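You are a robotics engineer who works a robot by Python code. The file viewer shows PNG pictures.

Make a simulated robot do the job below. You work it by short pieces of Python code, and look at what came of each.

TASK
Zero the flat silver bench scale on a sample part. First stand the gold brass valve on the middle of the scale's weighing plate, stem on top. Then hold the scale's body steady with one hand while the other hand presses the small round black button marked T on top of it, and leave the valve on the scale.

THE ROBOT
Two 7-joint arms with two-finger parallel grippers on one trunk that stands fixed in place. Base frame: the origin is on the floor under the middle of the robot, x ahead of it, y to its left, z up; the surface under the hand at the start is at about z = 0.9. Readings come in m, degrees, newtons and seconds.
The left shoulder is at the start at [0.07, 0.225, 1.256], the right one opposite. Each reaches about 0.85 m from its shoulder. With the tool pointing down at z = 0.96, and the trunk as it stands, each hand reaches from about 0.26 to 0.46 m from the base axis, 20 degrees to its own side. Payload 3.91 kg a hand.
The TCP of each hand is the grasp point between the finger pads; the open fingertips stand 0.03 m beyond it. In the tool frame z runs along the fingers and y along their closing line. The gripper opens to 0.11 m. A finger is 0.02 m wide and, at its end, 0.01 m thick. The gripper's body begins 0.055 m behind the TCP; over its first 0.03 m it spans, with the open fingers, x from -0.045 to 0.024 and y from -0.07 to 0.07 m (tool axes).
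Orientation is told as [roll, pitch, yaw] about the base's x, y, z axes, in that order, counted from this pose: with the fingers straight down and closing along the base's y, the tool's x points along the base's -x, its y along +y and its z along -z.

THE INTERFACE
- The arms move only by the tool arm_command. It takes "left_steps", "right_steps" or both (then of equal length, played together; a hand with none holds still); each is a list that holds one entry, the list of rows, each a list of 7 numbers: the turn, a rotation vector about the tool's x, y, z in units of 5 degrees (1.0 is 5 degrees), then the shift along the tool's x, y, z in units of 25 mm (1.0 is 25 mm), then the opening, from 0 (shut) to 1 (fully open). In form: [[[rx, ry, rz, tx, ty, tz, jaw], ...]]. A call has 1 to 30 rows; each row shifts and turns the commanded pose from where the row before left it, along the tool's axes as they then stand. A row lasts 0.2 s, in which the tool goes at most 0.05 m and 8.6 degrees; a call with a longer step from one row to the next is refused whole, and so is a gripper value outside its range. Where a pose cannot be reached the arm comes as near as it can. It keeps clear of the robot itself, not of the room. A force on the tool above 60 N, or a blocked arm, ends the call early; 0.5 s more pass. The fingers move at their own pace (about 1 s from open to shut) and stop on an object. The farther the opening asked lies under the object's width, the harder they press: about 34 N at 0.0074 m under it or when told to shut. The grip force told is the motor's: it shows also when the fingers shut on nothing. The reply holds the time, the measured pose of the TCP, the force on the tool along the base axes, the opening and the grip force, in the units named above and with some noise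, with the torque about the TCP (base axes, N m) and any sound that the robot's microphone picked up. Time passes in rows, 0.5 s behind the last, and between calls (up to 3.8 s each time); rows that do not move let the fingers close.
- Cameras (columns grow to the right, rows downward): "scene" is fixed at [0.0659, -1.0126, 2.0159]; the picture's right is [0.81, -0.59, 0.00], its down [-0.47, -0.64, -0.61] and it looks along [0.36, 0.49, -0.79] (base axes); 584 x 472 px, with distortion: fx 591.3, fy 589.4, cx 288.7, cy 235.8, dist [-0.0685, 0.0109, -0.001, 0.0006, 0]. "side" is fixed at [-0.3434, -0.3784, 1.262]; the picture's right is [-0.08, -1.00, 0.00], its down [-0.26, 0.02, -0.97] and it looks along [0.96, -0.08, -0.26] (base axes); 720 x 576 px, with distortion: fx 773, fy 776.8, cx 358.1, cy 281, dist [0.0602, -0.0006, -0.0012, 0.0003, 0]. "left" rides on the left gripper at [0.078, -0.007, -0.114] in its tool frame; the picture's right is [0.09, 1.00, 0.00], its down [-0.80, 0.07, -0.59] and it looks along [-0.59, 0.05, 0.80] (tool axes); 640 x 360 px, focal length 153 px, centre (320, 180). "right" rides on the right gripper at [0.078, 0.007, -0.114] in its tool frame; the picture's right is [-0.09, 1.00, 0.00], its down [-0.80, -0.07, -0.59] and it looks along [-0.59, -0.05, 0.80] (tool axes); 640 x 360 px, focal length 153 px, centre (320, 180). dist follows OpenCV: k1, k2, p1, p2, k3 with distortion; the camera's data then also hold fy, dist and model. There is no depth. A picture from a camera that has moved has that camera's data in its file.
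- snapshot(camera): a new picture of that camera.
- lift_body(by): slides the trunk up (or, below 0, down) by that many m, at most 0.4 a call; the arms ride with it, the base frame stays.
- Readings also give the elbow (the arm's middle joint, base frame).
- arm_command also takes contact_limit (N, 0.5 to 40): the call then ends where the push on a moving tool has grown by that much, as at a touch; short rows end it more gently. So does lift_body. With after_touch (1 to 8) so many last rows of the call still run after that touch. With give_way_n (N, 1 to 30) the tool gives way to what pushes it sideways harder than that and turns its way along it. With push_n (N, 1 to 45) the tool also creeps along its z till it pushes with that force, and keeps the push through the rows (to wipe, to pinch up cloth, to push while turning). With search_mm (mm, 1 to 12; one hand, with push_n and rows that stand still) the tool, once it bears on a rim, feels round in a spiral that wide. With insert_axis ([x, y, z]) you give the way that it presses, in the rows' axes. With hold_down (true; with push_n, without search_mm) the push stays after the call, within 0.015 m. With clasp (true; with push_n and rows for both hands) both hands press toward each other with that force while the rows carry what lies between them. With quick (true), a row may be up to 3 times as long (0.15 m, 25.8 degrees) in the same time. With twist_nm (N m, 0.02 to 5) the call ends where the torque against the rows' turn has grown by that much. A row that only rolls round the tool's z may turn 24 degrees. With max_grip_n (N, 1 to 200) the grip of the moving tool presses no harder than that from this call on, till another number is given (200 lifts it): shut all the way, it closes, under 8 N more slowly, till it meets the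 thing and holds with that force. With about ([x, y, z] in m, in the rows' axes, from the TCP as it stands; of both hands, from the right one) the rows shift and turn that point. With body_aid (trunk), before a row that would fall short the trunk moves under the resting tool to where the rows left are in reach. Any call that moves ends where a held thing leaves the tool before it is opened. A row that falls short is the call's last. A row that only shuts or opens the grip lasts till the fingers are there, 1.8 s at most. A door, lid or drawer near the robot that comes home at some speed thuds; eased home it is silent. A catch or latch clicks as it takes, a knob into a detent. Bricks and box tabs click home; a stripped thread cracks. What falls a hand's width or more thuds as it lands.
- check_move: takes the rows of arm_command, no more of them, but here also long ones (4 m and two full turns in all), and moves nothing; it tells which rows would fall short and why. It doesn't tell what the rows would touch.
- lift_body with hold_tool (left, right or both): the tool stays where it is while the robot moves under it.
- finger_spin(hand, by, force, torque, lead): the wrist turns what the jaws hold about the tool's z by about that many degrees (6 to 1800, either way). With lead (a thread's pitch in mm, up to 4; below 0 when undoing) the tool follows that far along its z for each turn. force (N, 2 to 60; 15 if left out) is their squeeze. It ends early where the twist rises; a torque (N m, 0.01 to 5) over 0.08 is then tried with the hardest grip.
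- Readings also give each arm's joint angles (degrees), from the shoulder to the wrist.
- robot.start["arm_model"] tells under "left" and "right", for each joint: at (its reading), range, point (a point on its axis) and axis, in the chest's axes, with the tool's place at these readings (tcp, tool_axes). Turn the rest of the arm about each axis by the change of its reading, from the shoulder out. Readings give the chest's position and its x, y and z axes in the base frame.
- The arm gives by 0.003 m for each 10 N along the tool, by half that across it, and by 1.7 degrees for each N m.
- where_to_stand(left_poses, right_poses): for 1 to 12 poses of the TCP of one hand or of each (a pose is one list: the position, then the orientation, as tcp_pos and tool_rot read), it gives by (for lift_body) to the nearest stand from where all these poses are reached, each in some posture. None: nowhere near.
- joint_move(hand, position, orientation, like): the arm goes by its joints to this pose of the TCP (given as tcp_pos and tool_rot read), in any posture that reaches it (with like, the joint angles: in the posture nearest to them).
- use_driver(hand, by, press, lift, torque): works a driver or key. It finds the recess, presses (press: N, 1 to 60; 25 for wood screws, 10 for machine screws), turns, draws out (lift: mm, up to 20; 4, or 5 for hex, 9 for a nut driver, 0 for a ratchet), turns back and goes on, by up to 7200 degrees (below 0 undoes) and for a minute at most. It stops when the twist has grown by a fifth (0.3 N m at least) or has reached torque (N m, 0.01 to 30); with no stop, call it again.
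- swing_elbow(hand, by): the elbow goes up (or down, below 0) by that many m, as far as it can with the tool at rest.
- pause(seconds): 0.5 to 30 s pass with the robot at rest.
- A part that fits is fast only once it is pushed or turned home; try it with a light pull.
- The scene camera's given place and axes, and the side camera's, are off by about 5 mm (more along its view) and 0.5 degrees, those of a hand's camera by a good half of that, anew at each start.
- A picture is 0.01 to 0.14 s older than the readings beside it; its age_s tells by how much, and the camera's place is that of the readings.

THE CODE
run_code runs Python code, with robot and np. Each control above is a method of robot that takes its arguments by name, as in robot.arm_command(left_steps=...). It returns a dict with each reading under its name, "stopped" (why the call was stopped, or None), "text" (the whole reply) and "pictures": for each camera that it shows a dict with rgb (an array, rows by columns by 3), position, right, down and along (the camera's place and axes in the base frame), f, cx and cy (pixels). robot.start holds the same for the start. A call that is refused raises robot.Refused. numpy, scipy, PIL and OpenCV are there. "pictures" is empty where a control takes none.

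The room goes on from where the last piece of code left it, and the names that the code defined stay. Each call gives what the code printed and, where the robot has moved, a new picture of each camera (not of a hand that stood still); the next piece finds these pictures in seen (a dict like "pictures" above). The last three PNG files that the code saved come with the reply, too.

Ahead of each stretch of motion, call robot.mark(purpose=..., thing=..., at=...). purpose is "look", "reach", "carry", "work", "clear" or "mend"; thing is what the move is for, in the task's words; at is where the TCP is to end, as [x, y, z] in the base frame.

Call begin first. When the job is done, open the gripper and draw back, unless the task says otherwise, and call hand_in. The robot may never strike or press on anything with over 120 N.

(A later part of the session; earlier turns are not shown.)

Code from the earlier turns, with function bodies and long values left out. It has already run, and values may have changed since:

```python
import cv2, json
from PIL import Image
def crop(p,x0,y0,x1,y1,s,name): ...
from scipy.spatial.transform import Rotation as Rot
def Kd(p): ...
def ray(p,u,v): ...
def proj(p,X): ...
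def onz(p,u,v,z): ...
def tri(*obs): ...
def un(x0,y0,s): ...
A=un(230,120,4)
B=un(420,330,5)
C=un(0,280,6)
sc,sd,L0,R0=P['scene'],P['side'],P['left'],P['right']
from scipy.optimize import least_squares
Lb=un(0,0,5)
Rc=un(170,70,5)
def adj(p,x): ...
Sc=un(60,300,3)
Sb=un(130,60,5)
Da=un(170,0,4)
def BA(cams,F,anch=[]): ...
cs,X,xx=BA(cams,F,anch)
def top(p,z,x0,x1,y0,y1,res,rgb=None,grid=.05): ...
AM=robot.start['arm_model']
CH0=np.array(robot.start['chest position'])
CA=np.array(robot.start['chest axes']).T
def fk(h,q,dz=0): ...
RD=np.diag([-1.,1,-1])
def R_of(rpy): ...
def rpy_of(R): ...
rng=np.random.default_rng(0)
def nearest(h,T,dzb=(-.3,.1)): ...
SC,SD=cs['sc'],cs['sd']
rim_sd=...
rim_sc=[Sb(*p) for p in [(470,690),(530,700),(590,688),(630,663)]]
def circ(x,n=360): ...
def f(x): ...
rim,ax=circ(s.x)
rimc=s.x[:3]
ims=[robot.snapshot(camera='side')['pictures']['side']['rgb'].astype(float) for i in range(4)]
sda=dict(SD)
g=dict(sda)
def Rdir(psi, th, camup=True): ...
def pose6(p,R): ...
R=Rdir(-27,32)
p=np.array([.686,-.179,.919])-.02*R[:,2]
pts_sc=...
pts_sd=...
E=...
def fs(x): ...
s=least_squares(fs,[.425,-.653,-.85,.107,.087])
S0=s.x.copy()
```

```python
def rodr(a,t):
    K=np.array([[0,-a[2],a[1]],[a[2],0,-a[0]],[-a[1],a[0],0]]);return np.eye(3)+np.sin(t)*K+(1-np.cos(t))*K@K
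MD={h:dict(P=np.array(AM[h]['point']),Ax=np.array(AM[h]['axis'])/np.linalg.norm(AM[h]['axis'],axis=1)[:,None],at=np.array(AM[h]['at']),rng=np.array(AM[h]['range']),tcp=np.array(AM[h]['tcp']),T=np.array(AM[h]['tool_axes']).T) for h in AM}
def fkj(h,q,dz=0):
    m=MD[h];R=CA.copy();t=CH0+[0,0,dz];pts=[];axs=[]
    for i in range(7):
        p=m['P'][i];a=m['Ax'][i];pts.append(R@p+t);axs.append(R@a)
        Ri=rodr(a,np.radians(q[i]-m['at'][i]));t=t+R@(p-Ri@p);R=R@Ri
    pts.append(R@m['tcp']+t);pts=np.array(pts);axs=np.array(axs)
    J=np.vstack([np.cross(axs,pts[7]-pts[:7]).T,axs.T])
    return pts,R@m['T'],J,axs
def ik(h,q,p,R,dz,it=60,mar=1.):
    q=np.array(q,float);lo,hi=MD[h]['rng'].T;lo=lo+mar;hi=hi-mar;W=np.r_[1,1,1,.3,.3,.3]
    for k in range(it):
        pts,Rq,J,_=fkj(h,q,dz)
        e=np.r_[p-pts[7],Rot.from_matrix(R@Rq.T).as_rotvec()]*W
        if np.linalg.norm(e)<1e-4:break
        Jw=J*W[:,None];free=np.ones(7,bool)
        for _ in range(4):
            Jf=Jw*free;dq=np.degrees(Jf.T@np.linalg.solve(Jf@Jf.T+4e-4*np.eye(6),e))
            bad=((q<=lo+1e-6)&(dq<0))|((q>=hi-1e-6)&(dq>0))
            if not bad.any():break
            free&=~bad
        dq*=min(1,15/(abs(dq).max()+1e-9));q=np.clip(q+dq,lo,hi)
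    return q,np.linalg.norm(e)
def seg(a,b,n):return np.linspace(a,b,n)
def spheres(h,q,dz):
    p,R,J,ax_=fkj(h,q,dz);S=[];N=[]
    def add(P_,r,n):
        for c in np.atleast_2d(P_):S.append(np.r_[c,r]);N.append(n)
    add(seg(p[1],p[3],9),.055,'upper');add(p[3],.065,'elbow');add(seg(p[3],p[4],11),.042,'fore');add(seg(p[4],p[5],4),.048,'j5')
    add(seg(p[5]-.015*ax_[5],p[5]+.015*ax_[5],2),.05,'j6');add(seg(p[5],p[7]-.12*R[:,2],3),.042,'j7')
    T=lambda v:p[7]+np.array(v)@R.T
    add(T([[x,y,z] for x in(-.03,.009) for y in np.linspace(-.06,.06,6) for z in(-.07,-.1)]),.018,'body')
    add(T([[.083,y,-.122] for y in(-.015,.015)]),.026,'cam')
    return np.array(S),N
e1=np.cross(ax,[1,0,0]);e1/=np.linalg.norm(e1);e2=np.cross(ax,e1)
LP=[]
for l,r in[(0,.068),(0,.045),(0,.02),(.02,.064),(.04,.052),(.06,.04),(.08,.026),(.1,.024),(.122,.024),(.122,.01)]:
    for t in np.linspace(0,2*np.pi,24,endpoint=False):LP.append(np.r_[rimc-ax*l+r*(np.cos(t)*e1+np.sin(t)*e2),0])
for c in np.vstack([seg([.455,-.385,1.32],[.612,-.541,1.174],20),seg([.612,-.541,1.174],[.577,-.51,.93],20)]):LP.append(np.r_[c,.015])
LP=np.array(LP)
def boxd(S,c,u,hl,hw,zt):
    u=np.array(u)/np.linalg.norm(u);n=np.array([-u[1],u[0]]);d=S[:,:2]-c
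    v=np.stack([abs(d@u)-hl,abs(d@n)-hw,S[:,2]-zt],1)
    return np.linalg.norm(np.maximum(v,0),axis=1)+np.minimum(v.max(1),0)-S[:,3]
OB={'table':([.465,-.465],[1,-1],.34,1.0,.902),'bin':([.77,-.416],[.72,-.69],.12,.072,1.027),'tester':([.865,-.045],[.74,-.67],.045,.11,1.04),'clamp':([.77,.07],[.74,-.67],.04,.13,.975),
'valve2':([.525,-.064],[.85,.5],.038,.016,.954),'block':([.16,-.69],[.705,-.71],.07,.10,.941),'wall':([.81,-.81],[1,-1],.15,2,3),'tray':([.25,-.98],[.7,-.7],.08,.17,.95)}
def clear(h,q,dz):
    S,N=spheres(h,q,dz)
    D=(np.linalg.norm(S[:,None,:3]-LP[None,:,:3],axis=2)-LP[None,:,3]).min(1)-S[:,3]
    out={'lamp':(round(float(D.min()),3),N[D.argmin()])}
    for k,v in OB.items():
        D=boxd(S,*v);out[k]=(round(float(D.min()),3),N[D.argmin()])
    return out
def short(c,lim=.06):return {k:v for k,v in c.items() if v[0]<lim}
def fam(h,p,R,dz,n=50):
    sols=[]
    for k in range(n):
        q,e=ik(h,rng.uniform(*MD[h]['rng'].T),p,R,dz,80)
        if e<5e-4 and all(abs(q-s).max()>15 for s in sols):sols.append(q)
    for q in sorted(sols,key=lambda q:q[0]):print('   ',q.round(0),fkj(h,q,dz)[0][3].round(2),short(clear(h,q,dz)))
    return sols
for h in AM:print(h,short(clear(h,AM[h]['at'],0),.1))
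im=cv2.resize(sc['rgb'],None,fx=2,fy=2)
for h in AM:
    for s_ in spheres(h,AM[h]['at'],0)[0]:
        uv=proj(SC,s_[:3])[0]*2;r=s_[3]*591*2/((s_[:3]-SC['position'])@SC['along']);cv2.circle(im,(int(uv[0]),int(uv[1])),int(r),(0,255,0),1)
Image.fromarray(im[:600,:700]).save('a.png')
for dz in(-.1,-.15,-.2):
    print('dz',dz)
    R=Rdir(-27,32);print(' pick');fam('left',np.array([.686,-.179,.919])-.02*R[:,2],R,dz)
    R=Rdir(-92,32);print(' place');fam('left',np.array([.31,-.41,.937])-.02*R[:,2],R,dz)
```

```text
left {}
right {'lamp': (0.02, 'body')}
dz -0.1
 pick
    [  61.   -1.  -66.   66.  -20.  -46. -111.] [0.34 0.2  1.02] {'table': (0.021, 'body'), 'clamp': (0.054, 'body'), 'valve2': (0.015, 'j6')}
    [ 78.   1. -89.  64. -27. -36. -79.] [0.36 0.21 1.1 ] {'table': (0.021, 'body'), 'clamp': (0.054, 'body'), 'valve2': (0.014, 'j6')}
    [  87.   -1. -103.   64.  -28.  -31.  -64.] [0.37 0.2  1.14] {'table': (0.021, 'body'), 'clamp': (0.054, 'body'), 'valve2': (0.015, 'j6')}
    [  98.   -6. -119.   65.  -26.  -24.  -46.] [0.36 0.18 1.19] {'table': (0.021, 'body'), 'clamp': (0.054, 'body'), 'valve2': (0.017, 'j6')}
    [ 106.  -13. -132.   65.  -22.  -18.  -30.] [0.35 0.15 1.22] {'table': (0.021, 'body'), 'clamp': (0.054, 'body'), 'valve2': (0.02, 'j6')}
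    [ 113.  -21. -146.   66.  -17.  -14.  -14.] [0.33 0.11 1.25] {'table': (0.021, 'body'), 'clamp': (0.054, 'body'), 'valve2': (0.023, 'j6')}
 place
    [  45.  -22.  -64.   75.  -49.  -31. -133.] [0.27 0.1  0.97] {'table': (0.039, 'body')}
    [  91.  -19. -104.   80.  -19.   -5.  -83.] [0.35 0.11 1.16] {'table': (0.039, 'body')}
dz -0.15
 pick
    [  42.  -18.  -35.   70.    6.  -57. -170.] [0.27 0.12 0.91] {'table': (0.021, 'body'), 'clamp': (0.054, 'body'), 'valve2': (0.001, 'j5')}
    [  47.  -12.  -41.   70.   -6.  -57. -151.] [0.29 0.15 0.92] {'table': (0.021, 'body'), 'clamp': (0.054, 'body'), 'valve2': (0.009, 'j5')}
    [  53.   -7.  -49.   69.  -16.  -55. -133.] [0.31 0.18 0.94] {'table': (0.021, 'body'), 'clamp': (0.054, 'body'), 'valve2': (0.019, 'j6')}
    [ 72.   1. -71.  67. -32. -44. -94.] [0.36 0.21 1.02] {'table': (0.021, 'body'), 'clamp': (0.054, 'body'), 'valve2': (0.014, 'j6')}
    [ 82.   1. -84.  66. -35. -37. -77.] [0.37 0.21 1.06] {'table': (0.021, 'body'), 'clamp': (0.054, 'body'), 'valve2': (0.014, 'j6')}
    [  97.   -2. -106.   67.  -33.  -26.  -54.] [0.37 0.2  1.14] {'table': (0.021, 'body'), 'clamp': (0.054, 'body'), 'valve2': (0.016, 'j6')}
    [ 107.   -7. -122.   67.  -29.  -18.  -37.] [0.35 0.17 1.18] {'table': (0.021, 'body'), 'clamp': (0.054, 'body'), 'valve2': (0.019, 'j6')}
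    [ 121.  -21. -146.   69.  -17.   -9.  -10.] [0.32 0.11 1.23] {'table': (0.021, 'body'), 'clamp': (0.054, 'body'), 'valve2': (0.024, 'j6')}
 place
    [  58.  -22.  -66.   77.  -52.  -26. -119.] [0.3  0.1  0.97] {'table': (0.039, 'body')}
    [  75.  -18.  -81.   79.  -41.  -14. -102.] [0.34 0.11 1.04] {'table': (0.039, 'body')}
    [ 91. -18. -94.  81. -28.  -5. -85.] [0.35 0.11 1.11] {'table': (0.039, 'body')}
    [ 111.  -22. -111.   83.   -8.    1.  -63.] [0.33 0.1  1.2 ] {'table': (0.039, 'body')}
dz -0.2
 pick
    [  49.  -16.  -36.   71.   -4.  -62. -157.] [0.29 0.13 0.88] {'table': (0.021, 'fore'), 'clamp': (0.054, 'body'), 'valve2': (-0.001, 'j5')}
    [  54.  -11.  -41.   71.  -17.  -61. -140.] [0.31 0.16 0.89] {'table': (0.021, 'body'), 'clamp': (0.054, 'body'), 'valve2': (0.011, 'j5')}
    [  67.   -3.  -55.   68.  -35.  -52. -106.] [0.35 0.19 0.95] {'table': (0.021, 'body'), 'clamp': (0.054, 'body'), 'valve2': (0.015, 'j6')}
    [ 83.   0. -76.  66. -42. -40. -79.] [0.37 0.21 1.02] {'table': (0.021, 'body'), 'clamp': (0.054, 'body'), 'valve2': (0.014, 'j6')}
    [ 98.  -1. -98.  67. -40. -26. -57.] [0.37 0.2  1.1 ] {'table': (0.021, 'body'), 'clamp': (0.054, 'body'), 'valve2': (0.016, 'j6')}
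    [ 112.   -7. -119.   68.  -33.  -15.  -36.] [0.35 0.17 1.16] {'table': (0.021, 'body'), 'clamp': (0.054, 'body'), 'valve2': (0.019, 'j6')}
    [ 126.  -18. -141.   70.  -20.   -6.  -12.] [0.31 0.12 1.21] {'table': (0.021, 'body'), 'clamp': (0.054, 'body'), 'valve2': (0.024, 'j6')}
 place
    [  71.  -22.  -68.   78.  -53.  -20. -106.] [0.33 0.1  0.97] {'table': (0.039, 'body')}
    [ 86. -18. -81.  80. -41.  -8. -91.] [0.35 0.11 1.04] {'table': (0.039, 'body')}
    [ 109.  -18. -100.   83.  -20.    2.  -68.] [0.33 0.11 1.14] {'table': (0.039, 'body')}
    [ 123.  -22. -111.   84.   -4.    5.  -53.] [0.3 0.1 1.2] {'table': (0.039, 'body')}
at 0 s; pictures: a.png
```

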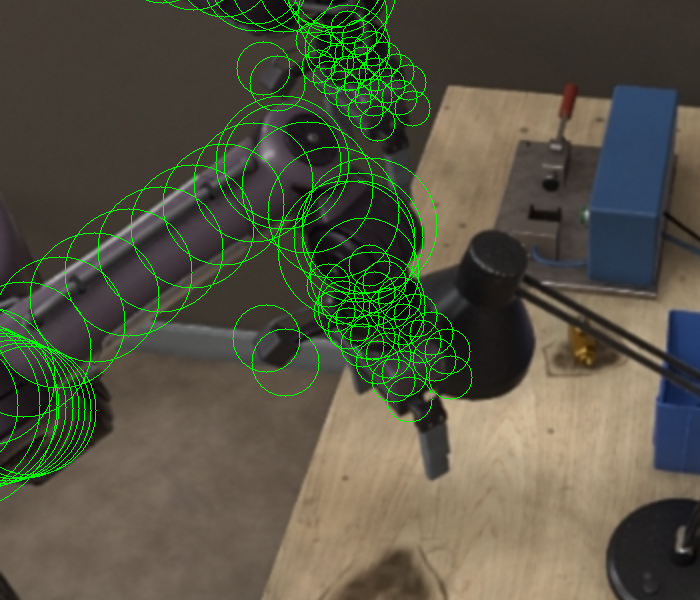

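```python
U=np.array([np.cos(S0[2]),np.sin(S0[2]),0]);N_=np.array([-U[1],U[0],0]);C0=np.r_[S0[:2],0];PS=np.degrees(S0[2]);Z=np.array([0,0,1.])
D=np.array([-.12,.24,0])
def tip2tcp(t,R):return np.array(t)-.03*R[:,2]
for dz in(-.1,):
    print('dz',dz)
    for nm,t,R in[('pull0',C0+.122*U+.909*Z,Rdir(PS,70,False)),('pull0 up',C0+.122*U+.909*Z,Rdir(PS,70,True)),('pull1',C0+D+.122*U+.909*Z,Rdir(PS,70,False)),('pull1 v',C0+D+.122*U+.909*Z,Rdir(PS,90,False)),
        ('btn',X['btn']+D,Rdir(-30,70,False)),('btn up',X['btn']+D,Rdir(0,60,True)),
        ('push0',C0+D-.122*U+.909*Z,Rdir(PS,90,False)),('push0 lean',C0+D-.122*U+.909*Z,Rdir(PS,105,False)),('push1',C0-.122*U+.909*Z,Rdir(PS,90,False)),
        ('valve',[.686,-.179,.91],Rdir(-27,35,True)),('valve side',[.686,-.179,.91],Rdir(63,75,True))]:
        print(nm,robot.where_to_stand(right_poses=[pose6(tip2tcp(t,R),R)])['by']);fam('right',tip2tcp(t,R),R,dz,40)
```

```text
dz -0.1
pull0 -0.1
    [ -65.  144.  -52.   48.   42.   34. -145.] [ 0.29 -0.42  1.24] {'lamp': (0.016, 'elbow')}
    [ -55.  140.  -36.   55.   14.   40. -170.] [ 0.26 -0.43  1.27] {'lamp': (0.05, 'elbow')}
    [-51. 125.   0.  50. -37.  36. 146.] [ 0.22 -0.47  1.25] {}
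    [-50. 133. -20.  55. -12.  41. 168.] [ 0.24 -0.45  1.27] {}
    [ 43.  40.  36.  55. -12. -91.   9.] [ 0.23 -0.43  1.01] {'table': (0.039, 'elbow')}
    [ 59.  58.   5.  30. -71. -66.  70.] [ 0.21 -0.48  1.09] {}
    [ 61.  37.  27.  38.  62. -80. -60.] [ 0.28 -0.41  1.06] {}
    [ 74.  63. -33.  24. -75. -42.  83.] [ 0.22 -0.49  1.13] {}
    [ 81.  63. -50.  23. -76. -32.  87.] [ 0.22 -0.49  1.14] {}
    [ 87.  37.  67.  23.  76. -27. -93.] [ 0.3  -0.42  1.15] {'lamp': (0.043, 'elbow')}
    [ 88.  64. -71.  24. -76. -18.  93.] [ 0.22 -0.49  1.16] {}
    [  93.   37.   85.   26.   74.   -7. -103.] [ 0.3  -0.42  1.17] {'lamp': (0.032, 'elbow')}
    [ 98.  64. -99.  28. -73.  -1. 103.] [ 0.22 -0.49  1.17] {}
    [  98.   36.   99.   32.   69.    8. -113.] [ 0.3  -0.42  1.19] {'lamp': (0.02, 'elbow')}
    [ 105.   64. -117.   32.  -69.    9.  110.] [ 0.22 -0.49  1.19] {}
    [ 125.   41.  144.   55.   14.   40. -170.] [ 0.26 -0.43  1.27] {'lamp': (0.05, 'elbow')}
pull0 up -0.1
    [-65. 144. -52.  48.  42.  34.  35.] [ 0.29 -0.42  1.24] {'lamp': (0.016, 'elbow')}
    [-57. 121.  18.  45. -51.  29. -47.] [ 0.21 -0.48  1.23] {}
    [-52. 125.   1.  50. -38.  35. -35.] [ 0.22 -0.47  1.25] {}
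    [-50. 133. -19.  55. -14.  40. -14.] [ 0.23 -0.45  1.27] {'wall': (0.059, 'cam')}
    [  43.   40.   36.   55.  -16.  -91. -168.] [ 0.23 -0.43  1.01] {'table': (0.04, 'elbow'), 'wall': (0.059, 'cam')}
    [ 49.  38.  28.  51.  35. -89. 147.] [ 0.25 -0.42  1.02] {'table': (0.052, 'elbow')}
    [  50.   51.   28.   40.  -59.  -82. -127.] [ 0.22 -0.46  1.05] {}
    [ 64.  37.  29.  36.  65. -77. 116.] [ 0.29 -0.41  1.07] {}
    [ 73.  63. -30.  24. -75. -45. -98.] [ 0.21 -0.49  1.13] {}
    [ 76.  36.  42.  27.  74. -56. 101.] [ 0.3  -0.41  1.11] {}
    [ 88.  64. -70.  24. -76. -19. -87.] [ 0.22 -0.49  1.16] {}
    [101.  36. 104.  34.  67.  13.  63.] [ 0.3  -0.42  1.19] {'lamp': (0.015, 'elbow')}
    [ 117.   62. -145.   40.  -60.   22.  -57.] [ 0.21 -0.48  1.21] {}
    [118.  37. 132.  51.  35.  36.  29.] [ 0.28 -0.42  1.25] {'lamp': (0.024, 'elbow')}
    [126.  41. 146.  55.  11.  41.   7.] [ 0.26 -0.43  1.27] {'lamp': (0.054, 'elbow')}
pull1 0.0
    [  1. 132. -25. 122. -45.   4. 171.] [ 0.09 -0.45  1.35] {'lamp': (0.028, 'j5')}
    [ 31. 105. -33. 119. -76.  -8. 160.] [ 0.05 -0.52  1.22] {'lamp': (0.027, 'j5')}
    [ 49. 100. -47. 118. -82. -12. 159.] [ 0.05 -0.52  1.19] {'lamp': (0.028, 'j5')}
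    [  90.  -19.   84.  118.   83.  -12. -139.] [ 0.36 -0.15  1.16] {'lamp': (0.014, 'fore')}
    [ 115.  -17.  107.  121.   58.   -1. -147.] [ 0.34 -0.16  1.28] {'lamp': (0.001, 'fore')}
pull1 v 0.0
    [-13. 137. -21. 106. -40.  34. 167.] [ 0.14 -0.43  1.36] {'lamp': (0.021, 'j5')}
    [ -8. 122. -11. 103. -63.  26. 157.] [ 0.11 -0.48  1.31] {'lamp': (0.019, 'j5')}
    [ -7. 105.   2.  99. -83.  14. 150.] [ 0.1  -0.51  1.23] {'lamp': (0.028, 'j5')}
    [ 105.   -5.   96.   99.   83.   14. -136.] [ 0.36 -0.22  1.23] {'lamp': (-0.022, 'fore')}
    [ 119.   -2.  110.  103.   65.   24. -142.] [ 0.34 -0.23  1.3 ] {'lamp': (-0.029, 'fore')}
    [ 141.    8.  130.  107.   30.   36. -158.] [ 0.26 -0.28  1.38] {'lamp': (0.014, 'fore')}
btn 0.0
    [ -3. 143. -22. 129. -31.   8. 165.] [ 0.1  -0.41  1.39] {'lamp': (0.017, 'j5')}
    [  8. 121. -17. 127. -56.   1. 156.] [ 0.07 -0.49  1.31] {'lamp': (0.011, 'j5')}
    [ 19. 107. -19. 125. -72.  -4. 152.] [ 0.06 -0.51  1.24] {'lamp': (0.008, 'j5')}
    [ 45.  97. -38. 124. -83.  -9. 149.] [ 0.06 -0.52  1.18] {'lamp': (0.006, 'j5')}
    [ 143.  -11.  131.  128.   35.    7. -171.] [ 0.26 -0.18  1.39] {'lamp': (0.015, 'fore')}
btn up 0.0
    [-56.  67.  70. 127. -78. -11. -77.] [-0.01 -0.51  1.09] {}
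    [  4. 145. -42. 131.  -5.   6. -53.] [ 0.07 -0.41  1.39] {}
    [ 33. 124. -48. 130. -36.   3. -65.] [-0.   -0.48  1.29] {}
    [ 58. 115. -62. 129. -52.  -1. -70.] [-0.02 -0.5   1.22] {}
    [106. 111. -97. 128. -71.  -8. -75.] [-0.02 -0.51  1.13] {}
    [115. -11. 103. 126.  82. -12. -25.] [ 0.34 -0.19  1.28] {'lamp': (0.015, 'fore')}
    [ 132.  114. -115.  126.  -81.  -12.  -78.] [-0.   -0.51  1.08] {}
    [133.  -4. 116. 129.  62.  -4. -30.] [ 0.29 -0.22  1.36] {'lamp': (0.037, 'fore')}
push0 0.1
push0 lean 0.0
push1 0.0
    [-16. 146. -39. 105. -19.  39. 168.] [ 0.15 -0.4   1.38] {}
    [  5. 120. -27. 100. -65.  26. 146.] [ 0.08 -0.49  1.3 ] {}
    [ 21. 106. -27.  96. -83.  14. 139.] [ 0.06 -0.52  1.23] {}
    [ 105.    6.   94.   96.   83.   14. -143.] [ 0.36 -0.27  1.23] {'lamp': (-0.023, 'elbow')}
    [ 131.   11.  115.  102.   48.   33. -158.] [ 0.29 -0.3   1.34] {'lamp': (0.03, 'fore')}
    [162.  32. 139. 105. -13.  39. 171.] [ 0.16 -0.39  1.39] {}
    [169.  39. 144. 104. -29.  38. 163.] [ 0.13 -0.42  1.37] {}
valve 0.0
    [ 30. -22. -11.  84.  69. -39. 142.] [ 0.22 -0.11  0.93] {'table': (0.019, 'elbow'), 'clamp': (0.055, 'body'), 'valve2': (0.021, 'body')}
    [ 39.   7. -44.  82.  74. -70. 171.] [ 0.27 -0.25  0.93] {'table': (-0.035, 'elbow'), 'clamp': (0.055, 'body'), 'valve2': (-0.006, 'j5')}
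    [  43.   16.  -54.   85.   64.  -79. -171.] [ 0.28 -0.29  0.95] {'table': (-0.017, 'elbow'), 'clamp': (0.055, 'body'), 'valve2': (-0.012, 'j5')}
    [  47.   28.  -55.   92.    7.  -85. -114.] [ 0.28 -0.35  0.98] {'table': (0.01, 'elbow'), 'clamp': (0.055, 'body'), 'valve2': (0.021, 'j6')}
    [ 49.  28. -52.  91. -22. -84. -89.] [ 0.28 -0.35  0.99] {'table': (0.021, 'elbow'), 'clamp': (0.055, 'body'), 'valve2': (0.02, 'j6')}
    [ 53.  28. -53.  89. -41. -83. -71.] [ 0.29 -0.35  1.  ] {'table': (0.023, 'body'), 'clamp': (0.055, 'body'), 'valve2': (0.021, 'j6')}
    [ 65.  27. -63.  84. -69. -76. -38.] [ 0.32 -0.35  1.05] {'table': (0.023, 'body'), 'clamp': (0.055, 'body'), 'valve2': (0.021, 'body')}
    [ 103.   18. -119.   84.  -69.  -40.    3.] [ 0.35 -0.3   1.21] {'lamp': (-0.021, 'elbow'), 'table': (0.023, 'body'), 'clamp': (0.055, 'body'), 'valve2': (0.021, 'body')}
    [ 118.    2. -146.   87.  -56.  -21.   20.] [ 0.34 -0.23  1.28] {'lamp': (0.023, 'elbow'), 'table': (0.023, 'body'), 'clamp': (0.055, 'body'), 'valve2': (0.021, 'body')}
valve side -0.1
    [  55.   -6.    8.   60.   12. -108.  106.] [ 0.32 -0.2   1.  ] {'table': (0.032, 'elbow'), 'bin': (0.011, 'body'), 'tester': (0.05, 'cam')}
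    [  57.   -4.   -1.   55.   40. -108.   84.] [ 0.33 -0.2   1.01] {'table': (0.045, 'elbow'), 'bin': (0.011, 'body'), 'tester': (0.05, 'cam')}
    [  59.   -8.   26.   54.  -41. -109.  147.] [ 0.33 -0.19  1.02] {'table': (0.049, 'elbow'), 'bin': (0.011, 'body'), 'tester': (0.05, 'cam')}
    [  65.   -6.   34.   42.  -67. -110.  171.] [ 0.35 -0.2   1.05] {'bin': (0.011, 'body'), 'tester': (0.05, 'cam')}
    [  72.   -6.   -4.   28.   83. -105.   43.] [ 0.36 -0.19  1.09] {'bin': (0.011, 'body'), 'tester': (0.051, 'cam')}
    [  95.   14.  -93.   28.  -83.   15. -138.] [ 0.37 -0.28  1.18] {'lamp': (0.013, 'elbow'), 'bin': (0.011, 'body'), 'tester': (0.05, 'cam')}
    [105.  -7. 138.  37.  74.  30.  -3.] [ 0.36 -0.2   1.22] {'lamp': (0.029, 'fore'), 'bin': (0.011, 'body'), 'tester': (0.05, 'cam')}
    [ 112.   15. -140.   53.  -45.   47. -101.] [ 0.35 -0.29  1.25] {'lamp': (-0.036, 'elbow'), 'bin': (0.011, 'body'), 'tester': (0.05, 'cam')}
at 0 s; pictures: scene, side
```

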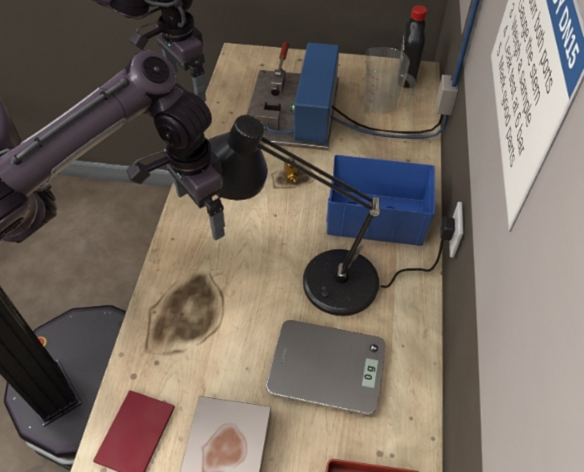

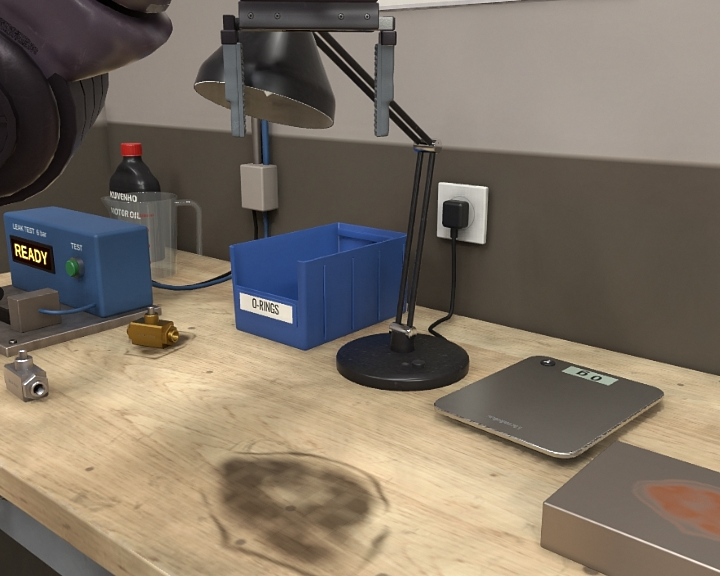

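```python
from scipy.interpolate import CubicSpline, PchipInterpolator
def rows_of(p0,R0,poses):
    rows=[];p=np.array(p0,float);R=R0
    for p1,R1,j in poses:
        rv=np.degrees(Rot.from_matrix(R.T@R1).as_rotvec())/5;t=R.T@(np.array(p1)-p)/.025
        rows.append([float(v) for v in np.r_[rv,t,j]]);p=np.array(p1,float);R=R1
    return rows
def ease(n,a=.25):
    t=np.linspace(0,1,401);v=np.minimum(1,np.minimum(t,1-t)/a+.12);s=np.r_[0,np.cumsum((v[1:]+v[:-1]))];s/=s[-1]
    return np.interp(np.arange(1,n+1)/n,t,s)
def Rpar(psi,th,roll):return Rdir(psi,th)@Rot.from_euler('z',roll,degrees=True).as_matrix()
def path(keys,n,a=.25):
    # keys: (s, x,y,z of TCP, psi, th, roll, jaw)
    K=np.array(keys,float);f=PchipInterpolator(K[:,0],K[:,1:]);V=f(ease(n,a))
    return [(v[:3],Rpar(*v[3:6]),float(np.clip(v[6],0,1))) for v in V]
def sim(h,q,poses,dz,every=3,lim=.05,quiet=False):
    worst={}
    for i,(p,R,j) in enumerate(poses):
        q,e=ik(h,q,p,R,dz);c=clear(h,q,dz)
        for k,v in c.items():
            if k not in worst or v[0]<worst[k][0]:worst[k]=v+(i,)
        if not quiet and(i%every==every-1 or e>1e-3 or i==len(poses)-1):print('  ',i,p.round(3),q.round(0),fkj(h,q,dz)[0][3].round(2),'ERR %.3f'%e if e>1e-3 else '',short(c,lim))
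    print(h,'worst',short(worst,lim));return q
def lims(rows):
    r=np.array(rows);return (np.linalg.norm(r[:,:3],axis=1).max()*5).round(2),(np.linalg.norm(r[:,3:6],axis=1).max()*.025).round(4)
def cur(r,h):return np.array(r[h+'_tcp_pos']),R_of(r[h+'_tool_rot'])
st=robot.start;DZ=-.12;D=np.array([-.14,.24,0]);V0=np.array([.686,-.179,.9167])
RP=Rdir(PS,72);tR=tip2tcp(C0+.133*U-.018*N_+.910*Z,RP)
RV=Rdir(-27,33);tV=V0+.0025*Z-.02*RV[:,2]
eR=tR+(.04-DZ)*Z;eL=tV-.03*RV[:,2]+(.03-DZ)*Z
pR=path([(0,*st['right_tcp_pos'],PS,90,180+PS,1),(.22,.285,-.47,1.23,PS,89,112,.9),(.6,.35,-.63,1.18,PS,82,55,.75),(1,*eR,PS,72,0,.64)],24,.15)
print(rpy_of(Rpar(PS,90,180+PS)),rpy_of(Rpar(-27,90,153)),rpy_of(Rpar(-27,90,-207)))
qR=sim('right',st['right_joint angles'],pR,0);print(lims(rows_of(*cur(st,'right'),pR)))
pL=path([(0,*st['left_tcp_pos'],-27,90,153,1),(.5,.57,-.10,1.19,-27,62,76,1),(1,*eL,-27,33,0,1)],24,.15)
qL=sim('left',st['left_joint angles'],pL,0);print(lims(rows_of(*cur(st,'left'),pL)))
print(robot.check_move(left_steps=[rows_of(*cur(st,'left'),pL)],right_steps=[rows_of(*cur(st,'right'),pR)])['text'])
up=-DZ*Z
RQ=Rdir(-96,33);tQ=C0+D-.008*U+.9375*Z-.02*RQ[:,2]
BIS=(U-N_)/2**.5;KC=C0+D-.109*U+.0835*N_;RH=Rdir(PS-45,33);tH=tip2tcp(KC+.03*BIS+.916*Z,RH)
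seqL=pL[3::4]+[(tV+up,RV,1),(tV+up+.05*Z,RV,.6),(np.array([.48,-.29,.99])+up,Rdir(-62,33),.6),(tQ+up+.03*Z,RQ,.6),(tQ+up,RQ,.6),(tH+up+.02*Z,RH,.6),(tH+up,RH,.6),(tH+up+[.025,-.11,0],RH,.6)]
print(tQ,tH,robot.check_move(left_steps=[rows_of(*cur(st,'left'),seqL)])['text'])
RB=Rdir(-35,75);tB=tip2tcp(X['btn']-.174*U,RB);RU=Rdir(PS,95);tU=tip2tcp(C0-(.174+.13)*U+.91*Z,RU)
seqR=pR[3::4]+[(tR+up,RP,.6),(tR+up-.09*U,RP,.6),(tR+up+D-.01*U,RP,.6),(tR+up+D+.05*Z,RP,.6),(tB+up+.03*Z,RB,0),(tB+up,RB,0),(tB+up+.08*Z,RB,0),(tU+up+.08*Z,RU,.6),(tU+up,RU,.6),(tU+up+.184*U,RU,.6)]
print(tB,tU,robot.check_move(right_steps=[rows_of(*cur(st,'right'),seqR)])['text'])
```

```text
[-0.  0. -0.] [-0.  0.  0.] [-0.  0. -0.]
   2 [ 0.306 -0.417  1.237] [ 21. 141.  -5. 118. -83.  51. 103.] [ 0.01 -0.42  1.48]  {'lamp': (0.036, 'body')}
   5 [ 0.285 -0.469  1.23 ] [ 25. 143. -17. 115. -82.  48.  80.] [-0.01 -0.41  1.48]  {}
   8 [ 0.297 -0.528  1.217] [ 20. 142. -24. 107. -76.  45.  55.] [ 0.01 -0.41  1.48]  {}
   11 [ 0.326 -0.59   1.196] [ 11. 140. -28.  96. -67.  43.  29.] [ 0.04 -0.42  1.48]  {}
   14 [ 0.36  -0.645  1.173] [ -0. 138. -29.  85. -56.  43.   8.] [ 0.09 -0.43  1.47]  {}
   17 [ 0.404 -0.693  1.147] [-15. 135. -27.  73. -45.  45.  -8.] [ 0.14 -0.44  1.45]  {}
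   20 [ 0.459 -0.736  1.116] [-35. 133. -21.  57. -31.  48. -19.] [ 0.2  -0.45  1.41]  {}
   23 [ 0.492 -0.757  1.099] [-49. 132. -17.  45. -23.  52. -22.] [ 0.23 -0.45  1.37]  {'wall': (0.044, 'cam')}
right worst {'lamp': (0.02, 'body', 0), 'wall': (0.044, 'cam', 23)}
(np.float64(7.78), np.float64(0.026))
   2 [ 0.501 -0.075  1.234] [ 150.  -12. -135.   75.  -37.   67. -160.] [0.23 0.15 1.5 ]  {}
   5 [ 0.524 -0.081  1.222] [ 146.   -9. -130.   76.  -44.   54. -142.] [0.25 0.16 1.49]  {}
   8 [ 0.547 -0.09   1.207] [ 140.   -5. -125.   78.  -48.   40. -122.] [0.27 0.18 1.48]  {}
   11 [ 0.57 -0.1   1.19] [ 134.   -2. -120.   79.  -49.   26. -102.] [0.29 0.2  1.46]  {}
   14 [ 0.592 -0.113  1.169] [ 128.   -1. -117.   80.  -48.   11.  -82.] [0.31 0.2  1.43]  {}
   17 [ 0.615 -0.129  1.143] [ 120.    0. -115.   80.  -46.   -3.  -64.] [0.33 0.21 1.4 ]  {}
   20 [ 0.637 -0.149  1.114] [ 111.   -0. -113.   77.  -40.  -17.  -49.] [0.35 0.2  1.36]  {}
   23 [ 0.649 -0.16   1.096] [ 106.   -1. -112.   75.  -35.  -23.  -42.] [0.36 0.2  1.33]  {}
left worst {}
(np.float64(7.74), np.float64(0.0143))
every row is in reach
[ 0.2808 -0.3898  0.9484] [ 0.2747 -0.2803  0.9323] every row is in reach
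[ 0.4014 -0.5454  0.9518] [ 0.2253 -0.4261  0.9399] every row is in reach
at 0 s; pictures: scene, side
```

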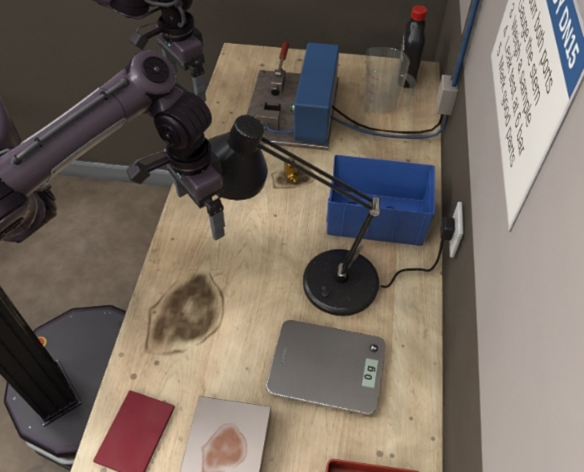

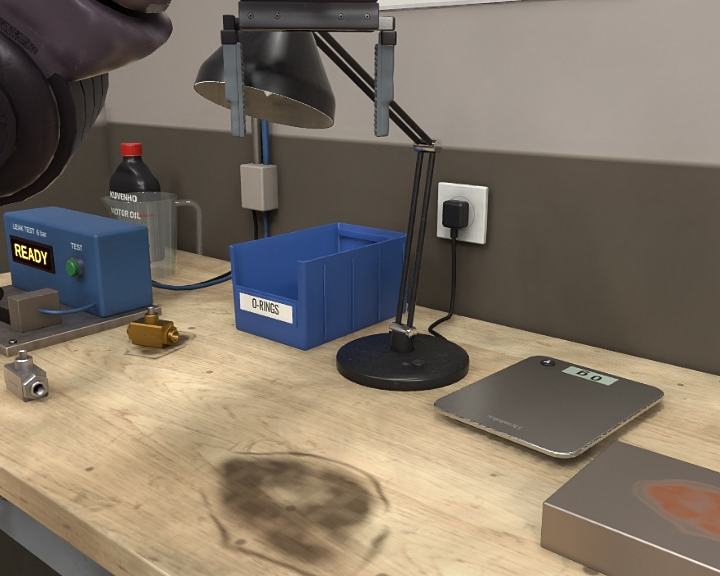

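```python
def L3(p):return [float(v) for v in p]
robot.mark(purpose='reach',thing='flat silver bench scale (right hand) and gold brass valve (left hand)',at=L3(eR))
r=robot.arm_command(left_steps=[rows_of(*cur(st,'left'),pL)],right_steps=[rows_of(*cur(st,'right'),pR)])
print(r['text']);print(eL,rpy_of(RV),eR,rpy_of(RP))
def dzof(r):return r['chest position'][2]-CH0[2]
for h in AM:print(h,short(clear(h,r[h+'_joint angles'],dzof(r))),short(clear(h,r[h+'_joint angles'],dzof(r)+DZ)))
r1=r
```

```text
clock: 6.1
left_tcp_pos: [0.6462, -0.1577, 1.0976]
left_tool_rot: [0.0, 56.9, 152.6]
left_contact_force: [0.1, 0.4, -1.0]
left_wrist_torque: [0.0, -0.01, 0.01]
left_finger_gap: 0.1099
left_finger_force: 0.0
left_joint angles: [106.3, 0.9, -111.6, 77.7, -35.6, -24.2, -41.9]
left_elbow: [0.3606, 0.2113, 1.3355]
right_tcp_pos: [0.4924, -0.7577, 1.0998]
right_tool_rot: [0.1, 17.7, 131.4]
right_contact_force: [-0.1, 0.0, 1.0]
right_wrist_torque: [-0.01, 0.02, 0.0]
right_finger_gap: 0.0722
right_finger_force: 0.0
right_joint angles: [-46.1, 131.6, -15.5, 46.3, -27.7, 50.3, -26.9]
right_elbow: [0.2248, -0.4532, 1.3788]
left joints allow a turn about the tool's z of: [90.0, -260.0]
right joints allow a turn about the tool's z of: [230.0, -220.0]
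trunk travel left (down, up): [-0.751, 0.189]
chest position: [0.006, -0.0039, 1.2551]
chest axes: [[1.0, 0.0, -0.0042], [0.0, 1.0, 0.0028], [0.0042, -0.0028, 1.0]]
[ 0.6486 -0.16    1.0964] [  0.  57. 153.] [ 0.4925 -0.7573  1.0985] [  0.      18.     131.3253]
left {} {'valve2': (0.036, 'body')}
right {'wall': (0.05, 'cam')} {'wall': (0.05, 'cam')}
at 6 s; pictures: scene, right, left, side
```

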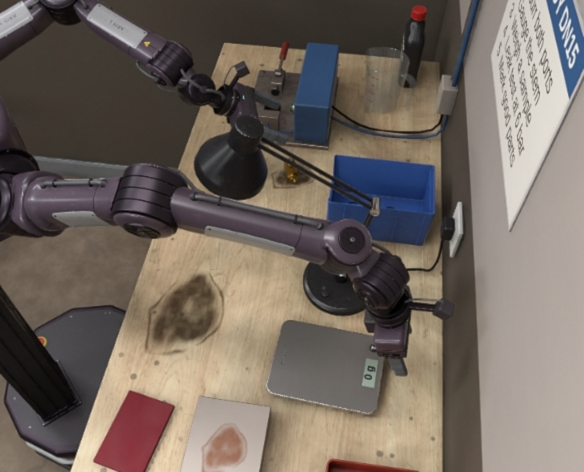

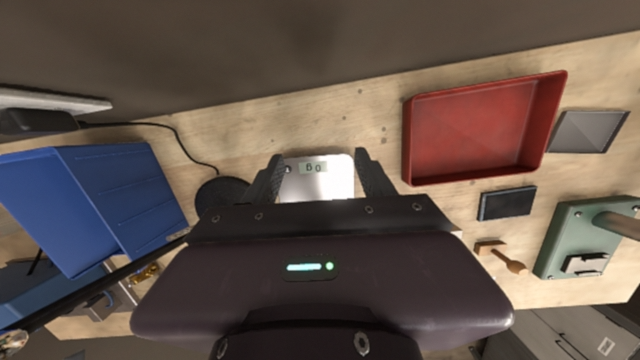

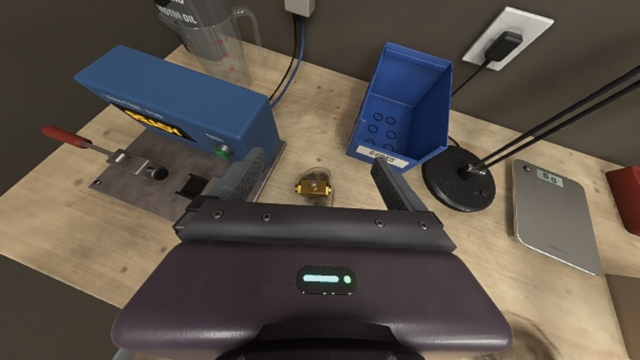

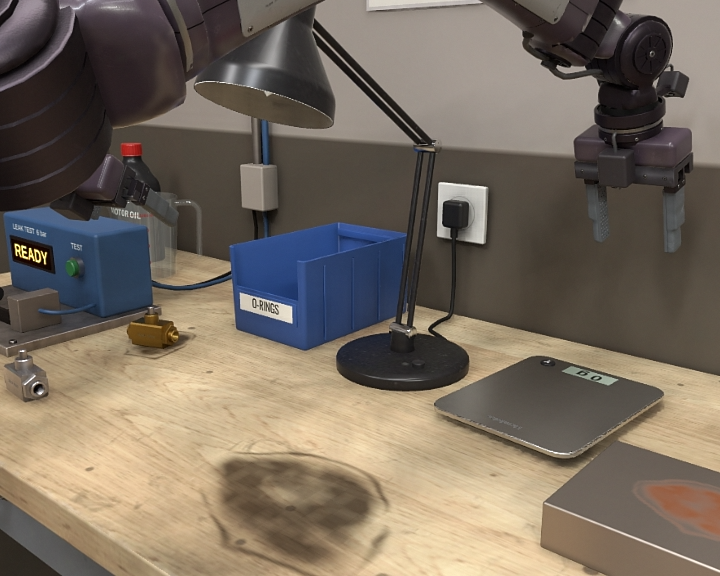

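```python
P1=dict(seen)
robot.mark(purpose='reach',thing='flat silver bench scale (right hand) and gold brass valve (left hand)',at=L3(eR+DZ*Z))
r=robot.lift_body(by=DZ);print(r['text']);r2=r
```

```text
clock: 8.2
left_tcp_pos: [0.6454, -0.1588, 0.9786]
left_tool_rot: [0.0, 56.9, 152.6]
left_contact_force: [0.0, -0.5, -0.3]
left_wrist_torque: [0.0, 0.02, -0.01]
left_finger_gap: 0.1099
left_finger_force: 0.1
left_joint angles: [106.9, 0.5, -112.3, 77.7, -35.4, -23.9, -41.1]
left_elbow: [0.3578, 0.2069, 1.2138]
right_tcp_pos: [0.4919, -0.7572, 0.9805]
right_tool_rot: [0.0, 17.7, 131.3]
right_contact_force: [-0.4, -0.6, 0.3]
right_wrist_torque: [0.02, 0.01, -0.01]
right_finger_gap: 0.0722
right_finger_force: 0.1
right_joint angles: [-46.4, 131.6, -15.5, 46.0, -27.4, 50.5, -26.6]
right_elbow: [0.2256, -0.4542, 1.2548]
trunk travel left (down, up): [-0.631, 0.309]
chest position: [0.0055, -0.0027, 1.1358]
chest axes: [[1.0, 0.0, -0.0042], [0.0, 1.0, 0.0028], [0.0042, -0.0028, 1.0]]
at 8 s; pictures: scene, right, left, side
```

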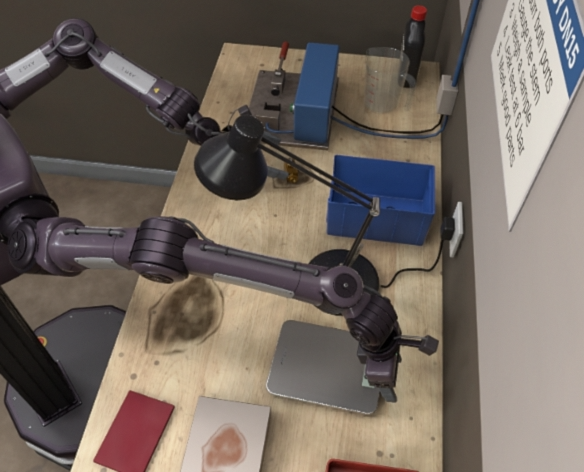

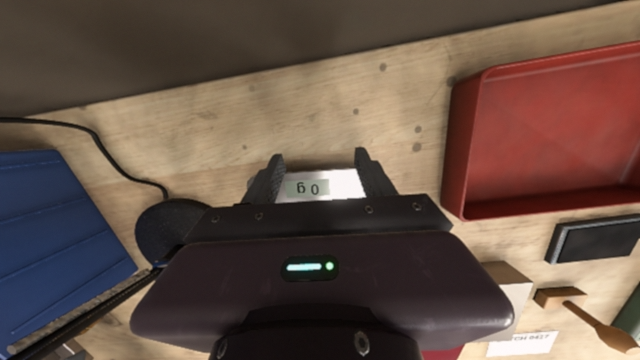

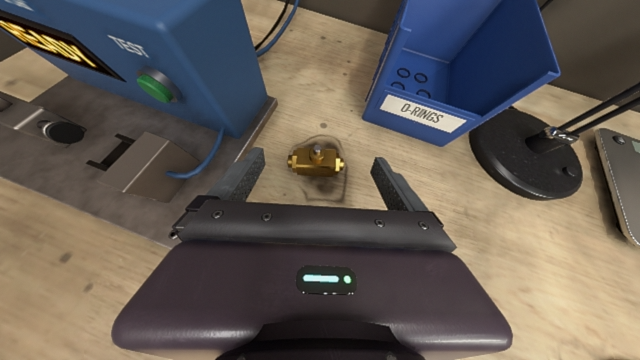

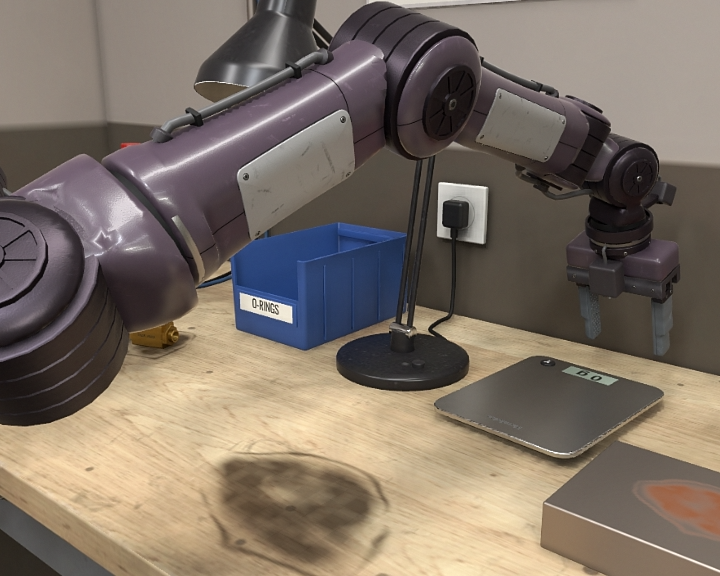

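```python
P2=dict(seen)
def cropm(p,x0,y0,x1,y1,s,pts=[],cam=None):
    im=cv2.resize(p['rgb'][y0:y1,x0:x1],None,fx=s,fy=s,interpolation=cv2.INTER_CUBIC).copy()
    for X_ in pts:
        u,v=proj(cam or p,np.array(X_))[0];cv2.drawMarker(im,(int((u-x0+.5)*s),int((v-y0+.5)*s)),(0,255,255),cv2.MARKER_CROSS,9,1)
    return im
pts=[X[k] for k in X]
Image.fromarray(np.vstack([cropm(P2['left'],240,115,400,215,8,pts),cropm(P1['left'],240,145,400,215,8,pts)])).save('a.png')
Image.fromarray(np.vstack([cropm(P2['right'],230,55,440,205,6,pts),cropm(P1['right'],230,100,440,185,6,pts)])).save('b.png')
p,R=cur(r2,'right')
tips=[p+R@[x,y,.03] for x in(-.01,.01) for y in(-.0461,-.0361,.0361,.0461)]
Image.fromarray(np.vstack([cropm(P2['side'],560,270,700,370,8,tips,SD),cropm(P2['scene'],310,350,450,420,8,tips,SC)])).save('c.png')
```

```text
at 8 s; pictures: a.png, b.png, c.png
```

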